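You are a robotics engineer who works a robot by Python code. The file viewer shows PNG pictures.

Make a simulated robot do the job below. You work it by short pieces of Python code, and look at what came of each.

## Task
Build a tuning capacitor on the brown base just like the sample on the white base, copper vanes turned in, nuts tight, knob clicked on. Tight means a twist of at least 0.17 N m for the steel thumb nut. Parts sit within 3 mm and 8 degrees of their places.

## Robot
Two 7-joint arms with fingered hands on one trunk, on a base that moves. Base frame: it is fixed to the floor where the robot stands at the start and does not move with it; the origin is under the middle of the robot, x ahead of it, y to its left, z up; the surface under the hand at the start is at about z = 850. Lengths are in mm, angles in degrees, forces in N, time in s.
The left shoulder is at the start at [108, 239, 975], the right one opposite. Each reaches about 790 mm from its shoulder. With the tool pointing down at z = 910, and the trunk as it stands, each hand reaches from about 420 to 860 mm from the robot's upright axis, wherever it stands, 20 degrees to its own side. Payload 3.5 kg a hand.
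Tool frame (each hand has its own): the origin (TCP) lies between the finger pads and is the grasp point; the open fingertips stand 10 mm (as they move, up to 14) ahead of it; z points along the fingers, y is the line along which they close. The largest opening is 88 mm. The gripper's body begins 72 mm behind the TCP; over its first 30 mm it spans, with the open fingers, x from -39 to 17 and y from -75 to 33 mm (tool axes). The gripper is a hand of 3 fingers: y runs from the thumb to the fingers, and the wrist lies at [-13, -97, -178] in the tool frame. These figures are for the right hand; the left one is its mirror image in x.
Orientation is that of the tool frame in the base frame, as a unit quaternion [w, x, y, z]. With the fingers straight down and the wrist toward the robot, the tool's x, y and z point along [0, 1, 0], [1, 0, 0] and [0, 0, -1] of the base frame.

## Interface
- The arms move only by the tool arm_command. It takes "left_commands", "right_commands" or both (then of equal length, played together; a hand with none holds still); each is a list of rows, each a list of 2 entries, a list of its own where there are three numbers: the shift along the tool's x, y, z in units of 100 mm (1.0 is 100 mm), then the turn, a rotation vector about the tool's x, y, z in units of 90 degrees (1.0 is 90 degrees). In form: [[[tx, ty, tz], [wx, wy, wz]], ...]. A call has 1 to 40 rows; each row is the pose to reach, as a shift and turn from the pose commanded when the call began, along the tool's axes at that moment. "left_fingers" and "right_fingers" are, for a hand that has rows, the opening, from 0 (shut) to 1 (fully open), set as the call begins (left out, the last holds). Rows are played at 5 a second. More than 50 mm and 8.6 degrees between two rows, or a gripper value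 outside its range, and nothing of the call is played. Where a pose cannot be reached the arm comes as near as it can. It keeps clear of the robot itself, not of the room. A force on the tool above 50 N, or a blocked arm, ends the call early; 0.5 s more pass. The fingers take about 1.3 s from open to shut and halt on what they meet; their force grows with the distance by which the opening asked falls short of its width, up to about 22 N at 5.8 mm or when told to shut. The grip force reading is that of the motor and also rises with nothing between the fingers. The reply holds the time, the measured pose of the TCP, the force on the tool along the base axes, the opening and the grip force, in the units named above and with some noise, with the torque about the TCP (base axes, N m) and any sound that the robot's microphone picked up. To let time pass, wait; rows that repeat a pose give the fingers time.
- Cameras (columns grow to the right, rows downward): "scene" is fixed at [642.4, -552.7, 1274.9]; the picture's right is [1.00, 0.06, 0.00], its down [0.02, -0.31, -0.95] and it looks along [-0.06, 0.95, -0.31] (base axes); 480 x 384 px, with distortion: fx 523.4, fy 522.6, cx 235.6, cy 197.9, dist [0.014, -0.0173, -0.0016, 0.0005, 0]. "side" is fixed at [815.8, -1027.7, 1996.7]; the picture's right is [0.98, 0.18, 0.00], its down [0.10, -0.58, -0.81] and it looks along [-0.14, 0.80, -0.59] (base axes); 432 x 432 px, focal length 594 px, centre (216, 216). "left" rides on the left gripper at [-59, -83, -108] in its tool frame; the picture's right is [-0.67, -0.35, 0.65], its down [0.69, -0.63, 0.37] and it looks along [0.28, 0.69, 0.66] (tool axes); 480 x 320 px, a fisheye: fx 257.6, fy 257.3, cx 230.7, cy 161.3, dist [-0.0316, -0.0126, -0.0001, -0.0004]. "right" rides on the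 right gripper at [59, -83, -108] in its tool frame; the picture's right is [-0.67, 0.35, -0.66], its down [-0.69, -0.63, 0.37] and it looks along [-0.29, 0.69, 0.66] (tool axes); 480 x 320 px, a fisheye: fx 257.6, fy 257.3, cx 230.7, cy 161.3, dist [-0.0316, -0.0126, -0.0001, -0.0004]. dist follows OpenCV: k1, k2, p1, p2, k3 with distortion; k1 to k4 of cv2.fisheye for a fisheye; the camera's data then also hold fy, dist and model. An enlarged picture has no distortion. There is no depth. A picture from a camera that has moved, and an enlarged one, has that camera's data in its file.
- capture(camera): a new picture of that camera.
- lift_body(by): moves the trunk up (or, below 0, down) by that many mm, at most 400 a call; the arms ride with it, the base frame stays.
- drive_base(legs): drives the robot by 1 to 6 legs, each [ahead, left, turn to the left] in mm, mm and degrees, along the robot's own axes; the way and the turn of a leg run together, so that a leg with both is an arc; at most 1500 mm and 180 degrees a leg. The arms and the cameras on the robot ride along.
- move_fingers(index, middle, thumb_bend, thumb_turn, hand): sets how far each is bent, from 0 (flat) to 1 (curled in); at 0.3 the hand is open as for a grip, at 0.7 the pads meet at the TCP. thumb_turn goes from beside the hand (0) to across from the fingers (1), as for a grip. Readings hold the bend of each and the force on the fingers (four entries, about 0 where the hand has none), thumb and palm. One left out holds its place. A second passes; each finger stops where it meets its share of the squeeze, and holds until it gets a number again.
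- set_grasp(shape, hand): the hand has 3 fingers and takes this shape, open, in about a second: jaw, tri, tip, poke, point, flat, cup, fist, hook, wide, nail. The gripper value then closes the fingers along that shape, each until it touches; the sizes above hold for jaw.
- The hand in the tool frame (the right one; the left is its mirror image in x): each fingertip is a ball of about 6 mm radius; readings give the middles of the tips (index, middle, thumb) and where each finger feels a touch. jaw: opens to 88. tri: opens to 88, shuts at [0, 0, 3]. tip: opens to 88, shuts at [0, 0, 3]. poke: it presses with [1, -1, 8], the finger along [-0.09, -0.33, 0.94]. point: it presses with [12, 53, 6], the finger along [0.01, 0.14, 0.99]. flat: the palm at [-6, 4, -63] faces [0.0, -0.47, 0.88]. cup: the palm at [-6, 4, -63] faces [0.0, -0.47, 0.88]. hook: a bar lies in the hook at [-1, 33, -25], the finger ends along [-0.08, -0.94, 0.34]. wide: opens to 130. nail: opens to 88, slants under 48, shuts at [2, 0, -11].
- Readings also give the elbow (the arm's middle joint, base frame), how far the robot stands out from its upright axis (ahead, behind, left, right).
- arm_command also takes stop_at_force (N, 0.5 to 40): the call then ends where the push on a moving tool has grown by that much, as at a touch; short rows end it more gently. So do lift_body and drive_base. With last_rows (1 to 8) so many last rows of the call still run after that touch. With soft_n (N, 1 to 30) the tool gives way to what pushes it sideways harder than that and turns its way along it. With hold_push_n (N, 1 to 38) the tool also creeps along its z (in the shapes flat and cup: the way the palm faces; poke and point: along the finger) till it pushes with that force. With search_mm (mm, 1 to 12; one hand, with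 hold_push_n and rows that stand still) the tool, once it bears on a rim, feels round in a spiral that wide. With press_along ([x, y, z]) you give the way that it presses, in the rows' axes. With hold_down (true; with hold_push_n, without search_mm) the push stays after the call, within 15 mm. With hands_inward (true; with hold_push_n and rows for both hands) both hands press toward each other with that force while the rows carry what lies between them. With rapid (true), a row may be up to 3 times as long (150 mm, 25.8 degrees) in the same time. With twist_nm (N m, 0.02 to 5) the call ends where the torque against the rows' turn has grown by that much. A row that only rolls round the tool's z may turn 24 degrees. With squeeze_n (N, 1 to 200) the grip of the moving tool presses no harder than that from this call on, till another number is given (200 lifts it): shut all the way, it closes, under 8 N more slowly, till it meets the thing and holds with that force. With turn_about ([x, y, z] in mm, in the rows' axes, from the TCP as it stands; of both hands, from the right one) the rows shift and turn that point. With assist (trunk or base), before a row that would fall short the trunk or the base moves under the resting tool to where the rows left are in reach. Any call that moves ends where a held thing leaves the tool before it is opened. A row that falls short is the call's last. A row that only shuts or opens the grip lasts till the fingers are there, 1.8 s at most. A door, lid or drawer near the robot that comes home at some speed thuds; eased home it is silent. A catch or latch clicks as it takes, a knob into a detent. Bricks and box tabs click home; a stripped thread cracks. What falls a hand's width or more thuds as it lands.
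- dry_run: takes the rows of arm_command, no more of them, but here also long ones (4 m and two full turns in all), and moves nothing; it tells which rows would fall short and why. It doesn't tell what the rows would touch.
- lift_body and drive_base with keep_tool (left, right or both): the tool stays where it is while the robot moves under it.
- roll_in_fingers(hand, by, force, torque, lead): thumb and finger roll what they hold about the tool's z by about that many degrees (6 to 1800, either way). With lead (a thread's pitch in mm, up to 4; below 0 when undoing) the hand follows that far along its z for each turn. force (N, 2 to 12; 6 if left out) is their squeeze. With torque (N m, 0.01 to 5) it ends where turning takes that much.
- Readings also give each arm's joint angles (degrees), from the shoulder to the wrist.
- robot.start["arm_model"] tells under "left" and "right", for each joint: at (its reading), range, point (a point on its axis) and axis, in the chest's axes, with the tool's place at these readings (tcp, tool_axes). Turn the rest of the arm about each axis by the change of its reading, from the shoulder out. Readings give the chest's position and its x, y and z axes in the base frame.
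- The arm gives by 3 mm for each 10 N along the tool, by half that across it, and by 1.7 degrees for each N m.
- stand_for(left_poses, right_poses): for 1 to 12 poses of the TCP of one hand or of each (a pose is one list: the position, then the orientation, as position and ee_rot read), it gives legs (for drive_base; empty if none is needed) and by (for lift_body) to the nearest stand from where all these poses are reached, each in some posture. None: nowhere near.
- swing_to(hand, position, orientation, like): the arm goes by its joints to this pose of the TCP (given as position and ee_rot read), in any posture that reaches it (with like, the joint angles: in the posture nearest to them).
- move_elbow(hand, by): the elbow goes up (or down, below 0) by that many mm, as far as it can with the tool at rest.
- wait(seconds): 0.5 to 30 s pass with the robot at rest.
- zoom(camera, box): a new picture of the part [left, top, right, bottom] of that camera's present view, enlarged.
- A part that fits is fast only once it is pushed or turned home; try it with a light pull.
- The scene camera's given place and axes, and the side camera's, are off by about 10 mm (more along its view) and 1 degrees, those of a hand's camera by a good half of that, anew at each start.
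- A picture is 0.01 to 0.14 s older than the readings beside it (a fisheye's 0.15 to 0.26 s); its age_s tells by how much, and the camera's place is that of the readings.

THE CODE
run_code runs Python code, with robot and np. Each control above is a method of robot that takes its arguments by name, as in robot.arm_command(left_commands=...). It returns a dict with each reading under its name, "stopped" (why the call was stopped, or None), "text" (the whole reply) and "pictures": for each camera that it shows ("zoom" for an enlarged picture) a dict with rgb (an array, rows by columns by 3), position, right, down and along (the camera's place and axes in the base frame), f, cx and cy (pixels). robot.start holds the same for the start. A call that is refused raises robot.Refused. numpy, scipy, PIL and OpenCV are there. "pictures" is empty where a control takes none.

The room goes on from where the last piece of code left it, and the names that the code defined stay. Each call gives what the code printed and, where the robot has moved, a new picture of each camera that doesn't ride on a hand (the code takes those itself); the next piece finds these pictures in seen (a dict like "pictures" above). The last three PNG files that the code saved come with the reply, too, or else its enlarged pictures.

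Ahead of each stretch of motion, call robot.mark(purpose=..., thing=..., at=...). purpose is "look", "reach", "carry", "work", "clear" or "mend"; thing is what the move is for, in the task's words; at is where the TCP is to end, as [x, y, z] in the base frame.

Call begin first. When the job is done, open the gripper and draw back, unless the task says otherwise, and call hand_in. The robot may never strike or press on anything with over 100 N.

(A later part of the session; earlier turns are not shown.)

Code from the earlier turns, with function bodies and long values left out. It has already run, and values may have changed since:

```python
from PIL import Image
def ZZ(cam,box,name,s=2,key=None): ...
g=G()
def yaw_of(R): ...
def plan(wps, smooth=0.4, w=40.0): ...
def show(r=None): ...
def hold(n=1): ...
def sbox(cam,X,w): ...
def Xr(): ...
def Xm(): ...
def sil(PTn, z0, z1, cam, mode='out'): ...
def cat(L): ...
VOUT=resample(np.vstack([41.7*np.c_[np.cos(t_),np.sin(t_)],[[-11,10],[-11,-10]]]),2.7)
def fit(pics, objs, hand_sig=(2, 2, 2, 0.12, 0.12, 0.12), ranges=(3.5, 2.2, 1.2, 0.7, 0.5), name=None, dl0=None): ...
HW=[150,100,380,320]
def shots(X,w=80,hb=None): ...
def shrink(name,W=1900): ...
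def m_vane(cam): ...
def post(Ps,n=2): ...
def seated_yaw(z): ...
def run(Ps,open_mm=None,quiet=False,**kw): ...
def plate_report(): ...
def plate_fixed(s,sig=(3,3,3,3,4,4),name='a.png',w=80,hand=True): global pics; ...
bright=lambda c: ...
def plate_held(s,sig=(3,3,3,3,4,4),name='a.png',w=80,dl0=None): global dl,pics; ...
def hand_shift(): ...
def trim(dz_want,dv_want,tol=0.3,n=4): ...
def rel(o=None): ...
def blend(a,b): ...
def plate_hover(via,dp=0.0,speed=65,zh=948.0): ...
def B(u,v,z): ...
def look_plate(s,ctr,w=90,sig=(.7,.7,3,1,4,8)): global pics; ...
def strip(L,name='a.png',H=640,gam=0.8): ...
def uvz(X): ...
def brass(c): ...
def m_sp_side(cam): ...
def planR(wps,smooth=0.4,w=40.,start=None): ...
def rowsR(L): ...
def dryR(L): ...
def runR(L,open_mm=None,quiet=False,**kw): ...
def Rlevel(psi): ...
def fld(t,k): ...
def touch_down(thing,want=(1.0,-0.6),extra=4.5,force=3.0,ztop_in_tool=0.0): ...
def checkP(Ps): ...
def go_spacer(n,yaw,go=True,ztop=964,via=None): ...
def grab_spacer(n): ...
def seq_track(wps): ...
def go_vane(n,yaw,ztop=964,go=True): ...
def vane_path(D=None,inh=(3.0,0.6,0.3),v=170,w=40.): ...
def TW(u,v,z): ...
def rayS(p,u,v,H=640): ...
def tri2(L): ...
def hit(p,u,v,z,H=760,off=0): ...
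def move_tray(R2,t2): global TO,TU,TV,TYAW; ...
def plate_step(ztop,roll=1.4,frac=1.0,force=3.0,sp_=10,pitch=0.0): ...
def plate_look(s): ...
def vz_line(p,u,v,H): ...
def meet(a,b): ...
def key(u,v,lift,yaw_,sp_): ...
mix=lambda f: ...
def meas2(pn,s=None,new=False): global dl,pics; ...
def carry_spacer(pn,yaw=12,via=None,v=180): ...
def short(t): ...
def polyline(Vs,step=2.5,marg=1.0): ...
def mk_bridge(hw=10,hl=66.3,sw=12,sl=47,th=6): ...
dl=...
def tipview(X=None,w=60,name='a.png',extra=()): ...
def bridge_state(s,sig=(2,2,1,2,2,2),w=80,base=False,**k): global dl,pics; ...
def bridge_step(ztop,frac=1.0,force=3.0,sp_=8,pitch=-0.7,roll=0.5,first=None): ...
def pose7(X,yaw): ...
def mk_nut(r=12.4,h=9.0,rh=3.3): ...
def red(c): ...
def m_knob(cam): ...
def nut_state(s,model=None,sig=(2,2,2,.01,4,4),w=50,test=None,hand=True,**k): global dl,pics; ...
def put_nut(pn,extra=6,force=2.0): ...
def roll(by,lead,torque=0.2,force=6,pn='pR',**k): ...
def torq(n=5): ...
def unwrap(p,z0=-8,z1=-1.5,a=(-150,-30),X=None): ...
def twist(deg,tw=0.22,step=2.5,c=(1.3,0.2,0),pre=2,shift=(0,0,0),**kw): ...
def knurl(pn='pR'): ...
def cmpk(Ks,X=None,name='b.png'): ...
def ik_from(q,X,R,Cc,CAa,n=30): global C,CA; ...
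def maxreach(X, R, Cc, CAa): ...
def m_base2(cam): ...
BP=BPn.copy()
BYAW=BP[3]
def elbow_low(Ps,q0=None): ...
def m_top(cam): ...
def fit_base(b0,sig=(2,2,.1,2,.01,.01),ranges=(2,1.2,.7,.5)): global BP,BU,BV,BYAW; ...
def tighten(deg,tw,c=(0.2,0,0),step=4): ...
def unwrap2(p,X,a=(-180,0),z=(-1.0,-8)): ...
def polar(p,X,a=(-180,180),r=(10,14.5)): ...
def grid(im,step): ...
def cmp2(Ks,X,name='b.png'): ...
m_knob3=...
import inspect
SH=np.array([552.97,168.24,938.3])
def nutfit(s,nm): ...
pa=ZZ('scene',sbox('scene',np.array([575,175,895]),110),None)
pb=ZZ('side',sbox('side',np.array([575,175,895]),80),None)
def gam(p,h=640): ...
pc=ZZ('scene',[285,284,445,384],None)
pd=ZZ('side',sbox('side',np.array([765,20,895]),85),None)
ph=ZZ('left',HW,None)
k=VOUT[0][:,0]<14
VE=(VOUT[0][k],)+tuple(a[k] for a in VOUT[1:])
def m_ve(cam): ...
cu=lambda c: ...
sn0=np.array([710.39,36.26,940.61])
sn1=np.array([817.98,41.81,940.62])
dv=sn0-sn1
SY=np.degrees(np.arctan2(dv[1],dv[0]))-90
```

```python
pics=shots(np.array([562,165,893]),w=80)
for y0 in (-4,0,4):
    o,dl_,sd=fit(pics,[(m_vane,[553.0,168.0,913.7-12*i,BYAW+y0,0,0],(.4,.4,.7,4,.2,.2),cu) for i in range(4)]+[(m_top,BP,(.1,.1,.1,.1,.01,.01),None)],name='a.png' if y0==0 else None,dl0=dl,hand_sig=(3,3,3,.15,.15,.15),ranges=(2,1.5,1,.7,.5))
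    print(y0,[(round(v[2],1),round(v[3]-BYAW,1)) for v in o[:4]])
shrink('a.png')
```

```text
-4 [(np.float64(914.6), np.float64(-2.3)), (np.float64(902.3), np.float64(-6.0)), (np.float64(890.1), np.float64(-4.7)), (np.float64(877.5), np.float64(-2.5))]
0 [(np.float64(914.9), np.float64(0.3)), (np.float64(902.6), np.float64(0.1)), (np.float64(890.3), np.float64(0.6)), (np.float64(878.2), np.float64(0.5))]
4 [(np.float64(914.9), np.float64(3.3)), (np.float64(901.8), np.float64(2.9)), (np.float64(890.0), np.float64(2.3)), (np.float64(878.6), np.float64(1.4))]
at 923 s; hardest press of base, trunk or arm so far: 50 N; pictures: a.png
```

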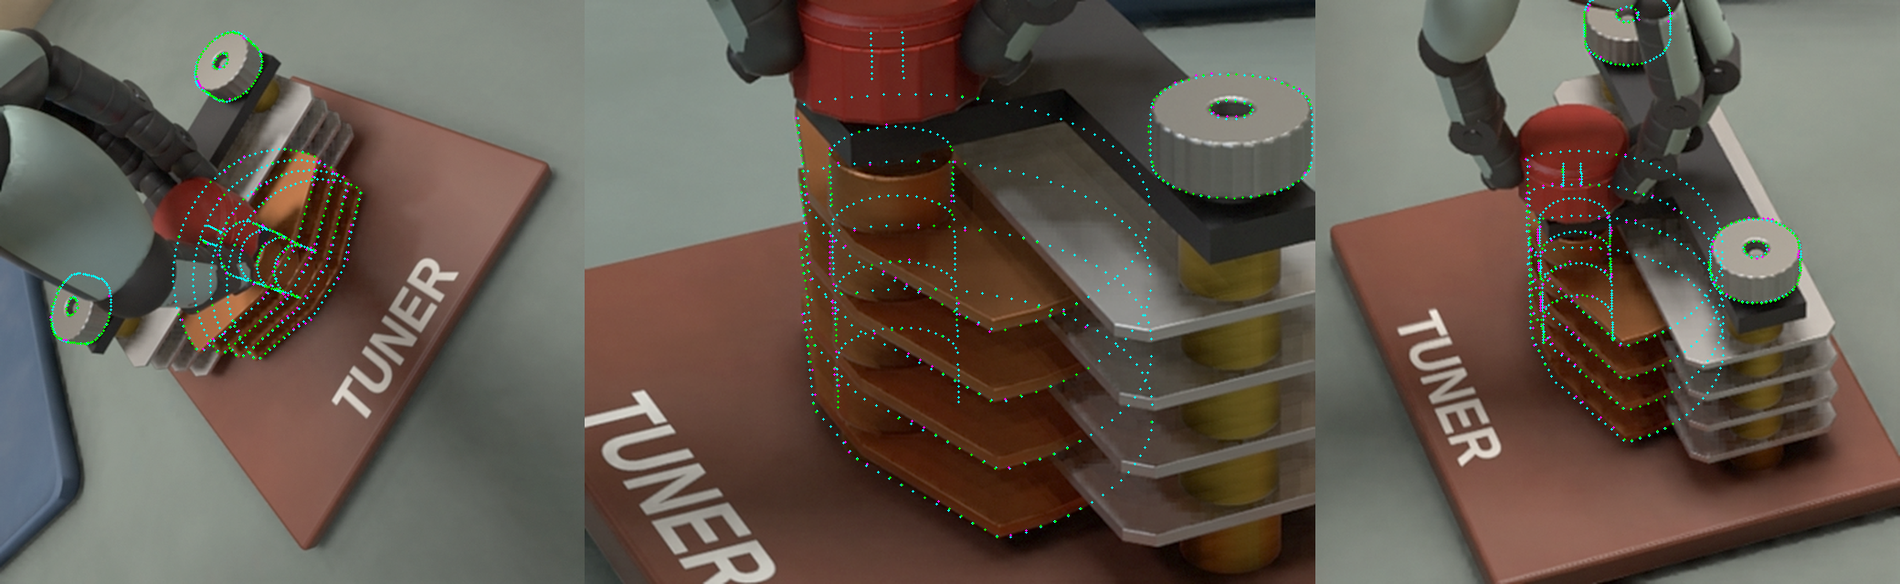

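```python
g.Xc=Xr()-np.array([1.0,0.6,-0.8]);X=Xm();print(X,yaw_of(g.Rc))
for tgt in [(525,170,1070),(540,165,1070),(553,163,1060)]:
    Pz=post(plan([(X[0],X[1],X[2]+45,None,90),(*tgt,None,140)]),1)
    if checkP(Pz): break
print(tgt)
```

```text
[553.4 162.8 941.8] 10.0
9 left hand would fall short: row 7, 8, 9 (row 7: the arm would meet the robot's body; short by 9.0 mm and 0.0 degrees; another posture of the arm reaches the last pose; with assist the robot looks for a place from which the rows are in reach) j4 max 128 j6 min -177 j7 max 125 el v max 318 end [  23.  -10.    1.  128.   35. -177.  117.]
9 every row is in reach j4 max 125 j6 min -175 j7 max 125 el v max 318 end [  25.   -8.    2.  125.   37. -175.  117.]
(540, 165, 1070)
at 923 s; hardest press of base, trunk or arm so far: 50 N; pictures: scene, side
```

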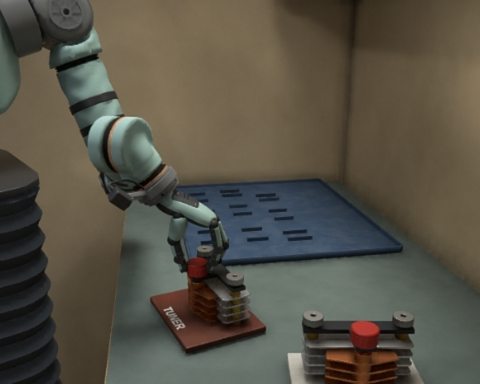

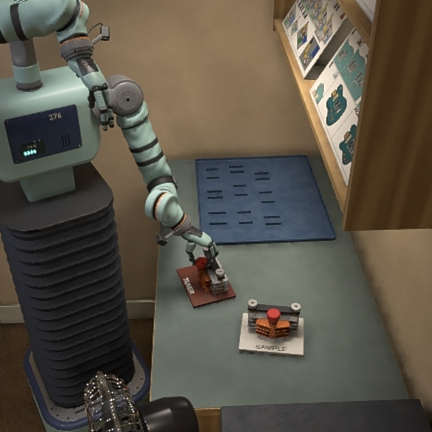

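```python
tgt=(560,165,1065)
Pz=post(plan([(X[0],X[1],X[2]+45,None,90),(*tgt,None,140)]),1);assert checkP(Pz)
robot.mark(purpose='clear',thing='knob',at=list(tgt))
r=run(plan([(X[0],X[1],X[2]-2.5,None,15)],smooth=0.0),open_mm=52,squeeze_n=200,quiet=True);show()
assert r['left_width']>36
X=Xm()
r=run(post(plan([(X[0],X[1],X[2]+45,None,90),(*tgt,None,140)]),1),open_mm=88)
print(r.get('heard'))
```

```text
9 every row is in reach j4 max 123 j6 min -172 j7 max 125 el v max 318 end [  26.   -4.    4.  123.   39. -172.  117.]
t 923.4 X [554.8, 163.1, 941.3] yaw 10.39 tilt [-0.29 -0.35] F [-1.5, 0.1, -1.2] w 27.2 gf 0.0 stop None
   tips [[-5.3, 17.8, 3.1], [8.5, 19.5, 3.2], [0.3, -20.5, 2.7]] ff [0.2, 0.2, 0.0, 0.0, 0.9, 0.0] q [  12.   15.  -15.  114.   36. -143.  126.] el v,z 325 1006 {'left_touch': [[-2.8, 13.2, 2.6], None, [0.4, -16.8, 2.0]], "left joints allow a turn about the tool's z of": [350.0, -40.0], 'hardest press of base, trunk or arm so far': '50 N', 'stops so far': 1}
Traceback (most recent call last):
  File "code374", line 5, in <module>
    assert r['left_width']>36
           ^^^^^^^^^^^^^^^^^^
AssertionError
at 923 s; hardest press of base, trunk or arm so far: 50 N; pictures: scene, side
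```

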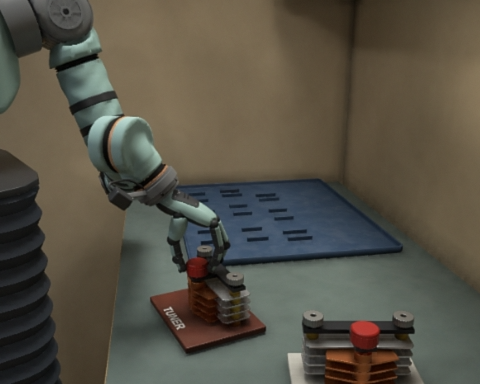

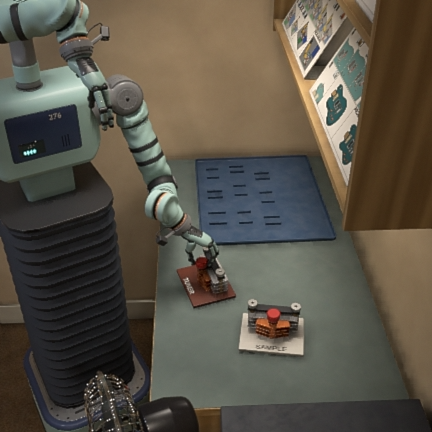

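```python
X=Xm()
Pz=np.vstack([hold(2),post(plan([(X[0],X[1],X[2]+45,None,80),(*tgt,None,140)]),1)])
r=run(Pz,open_mm=88);print(r.get('heard'))
fit_base(BP.copy())
pics=shots(np.array([562,165,893]),w=80)[1:]
o,dl_,sd=fit(pics,[(m_vane,[553.0,168.0,914.7-12.2*i,BYAW,0,0],(.4,.4,.7,4,.2,.2),cu) for i in range(4)],name='a.png',ranges=(2,1.5,1,.7,.5))
print([(round(v[2],1),round(v[3]-BYAW,1)) for v in o[:4]])
p2=[ZZ('scene',sbox('scene',SH,60),None),ZZ('side',sbox('side',SH,45),None)]
o,_,sd=fit(p2,[(m_knob3,[*SH[:2],945.8,0,0,0],(3,3,3,.01,.5,.5),red)],name='b.png',ranges=(3,2,1.5,1,.7,.5));print(o)
pa=ZZ('scene',sbox('scene',np.array([570,175,895]),130),None);pb=ZZ('side',[165,235,335,365],None)
Image.fromarray(np.hstack([gam(pa),gam(pb)])).save('c.png')
```

```text
t 931.2 X [560.5, 167.9, 1066.5] yaw 10.23 tilt [-0.4  -0.12] F [0.8, 0.0, 0.0] w 79.1 gf 0.1 stop None
   tips [[-4.7, 48.4, 2.2], [9.6, 49.8, 2.4], [0.2, -50.5, 0.6]] ff [0.1, 0.1, 0.1, 0.0, 0.0, 0.0] q [  26.   -6.    5.  124.   30. -165.  107.] el v,z 219 1022 {"left joints allow a turn about the tool's z of": [200.0, -10.0], 'hardest press of base, trunk or arm so far': '50 N', 'stops so far': 1}
   cmd [ 560.  165. 1065.] reading-cmd [0.5 2.9 1.5]
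None
base [583.25 185.57 936.31  29.85   0.     0.  ] [0.04 0.14 0.08 0.04] bridge [583.71 186.34 925.97  29.56  -0.14  -0.23] [('scene', 0, 162, 179), ('scene', 1, 97, 106), ('side', 0, 165, 179), ('side', 1, 111, 129)]
[556.47 232.23 936.3 ] [610.02 138.91 936.3 ] [552.95 168.18 938.3 ]
[(np.float64(915.1), np.float64(0.2)), (np.float64(902.7), np.float64(-0.1)), (np.float64(890.5), np.float64(0.6)), (np.float64(878.7), np.float64(1.1))]
[array([553.17, 167.76, 945.88,   0.  ,   0.48,   0.15])]
at 937 s; hardest press of base, trunk or arm so far: 50 N; pictures: scene, side, a.png, b.png, c.png
```

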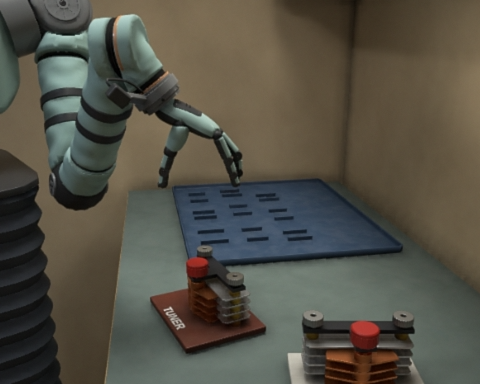

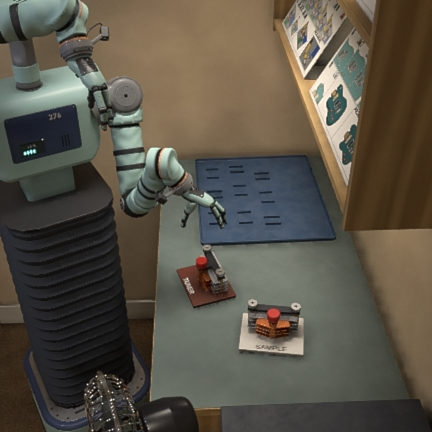

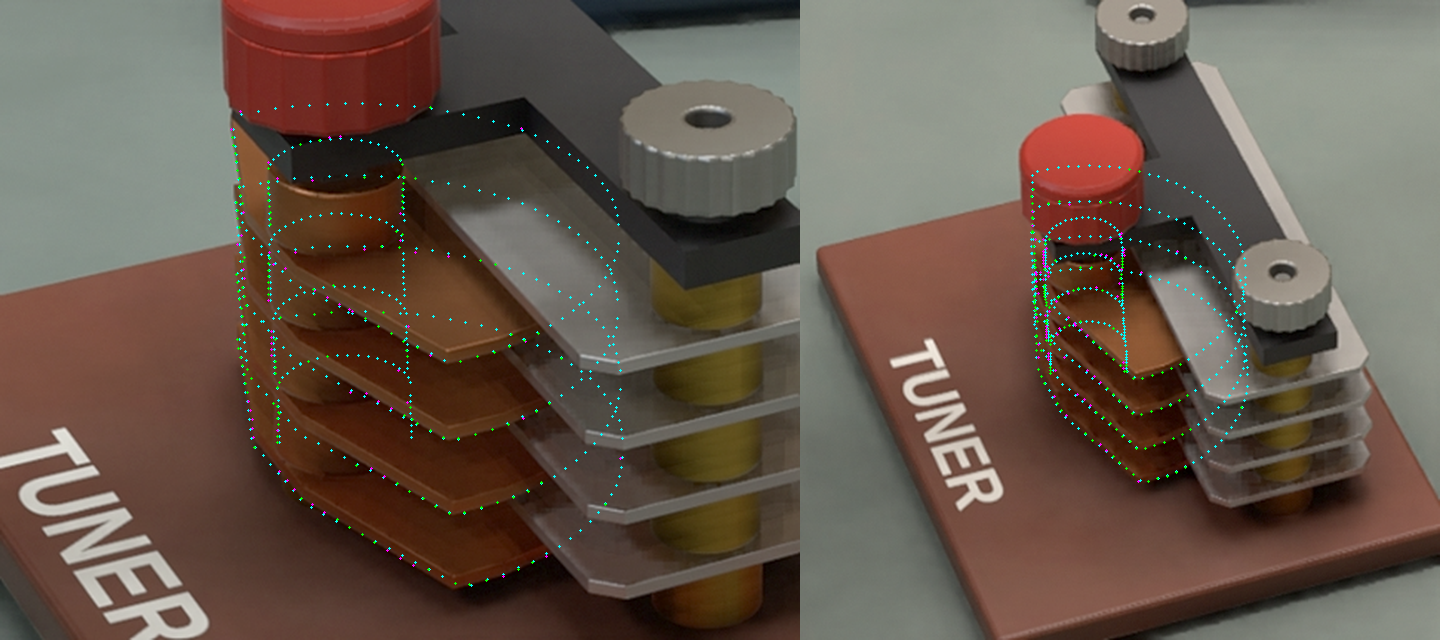

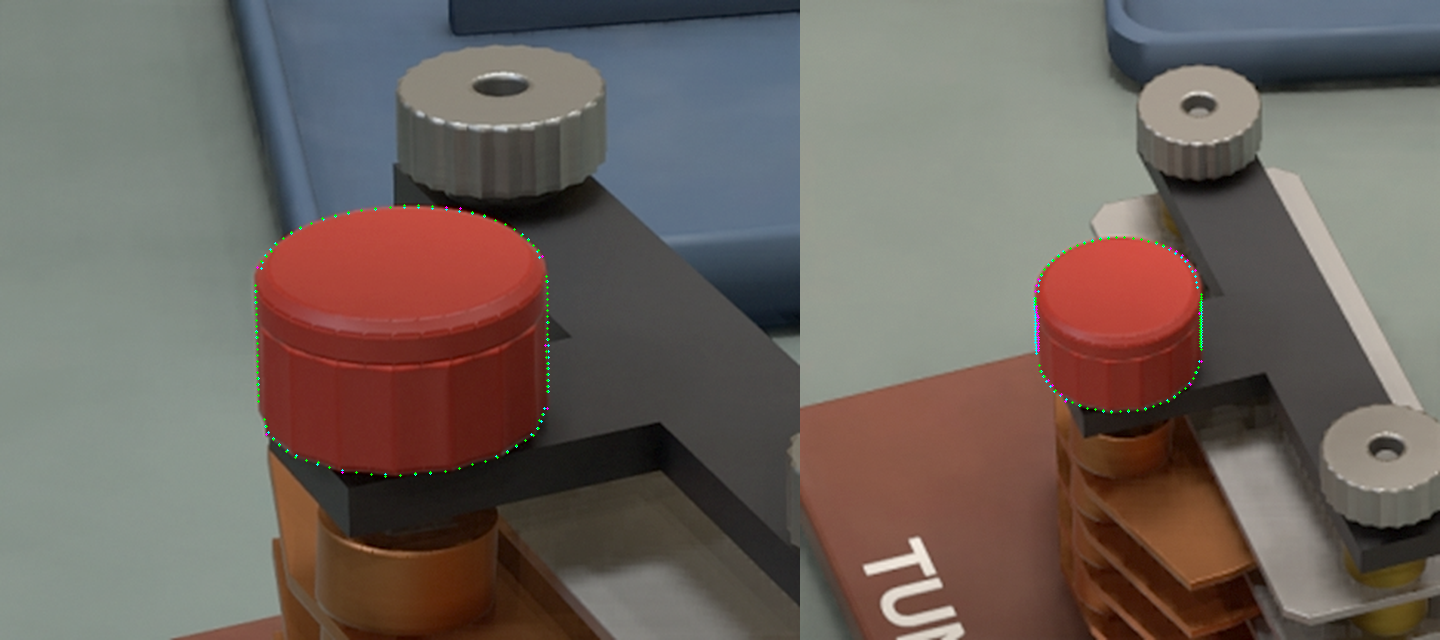

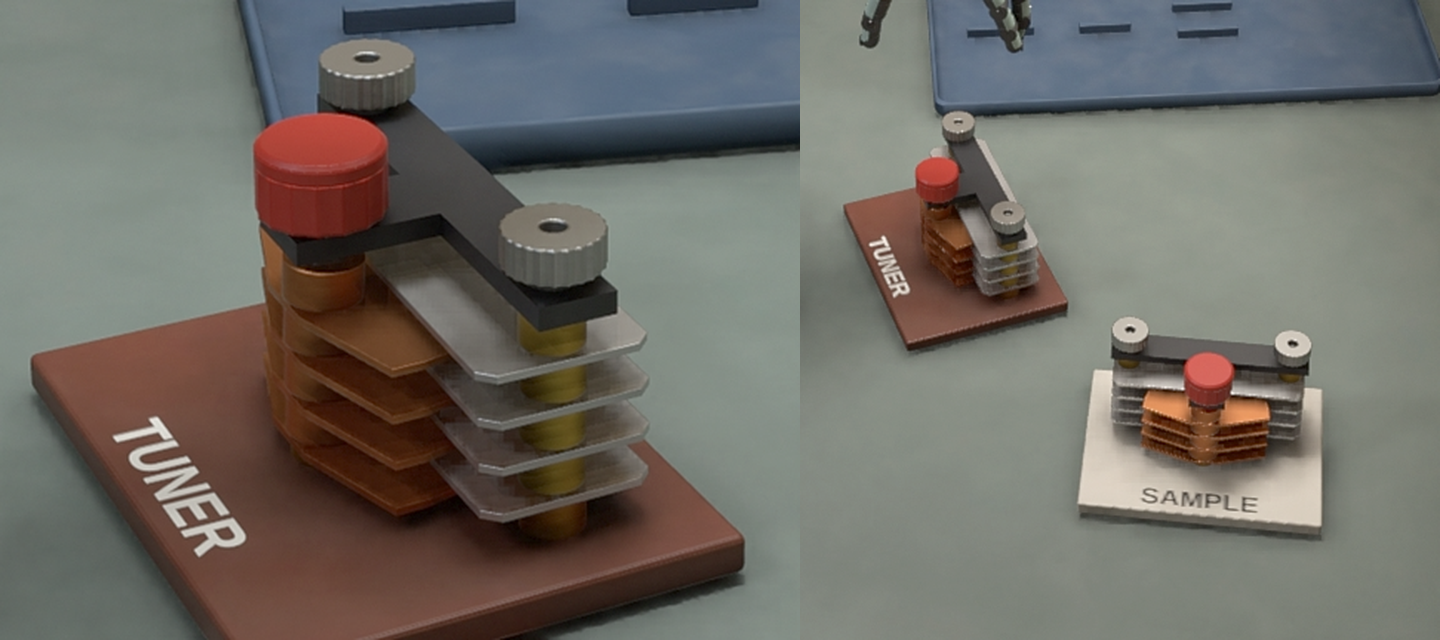

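Request:
hand_in()

```text
Handed in.
```

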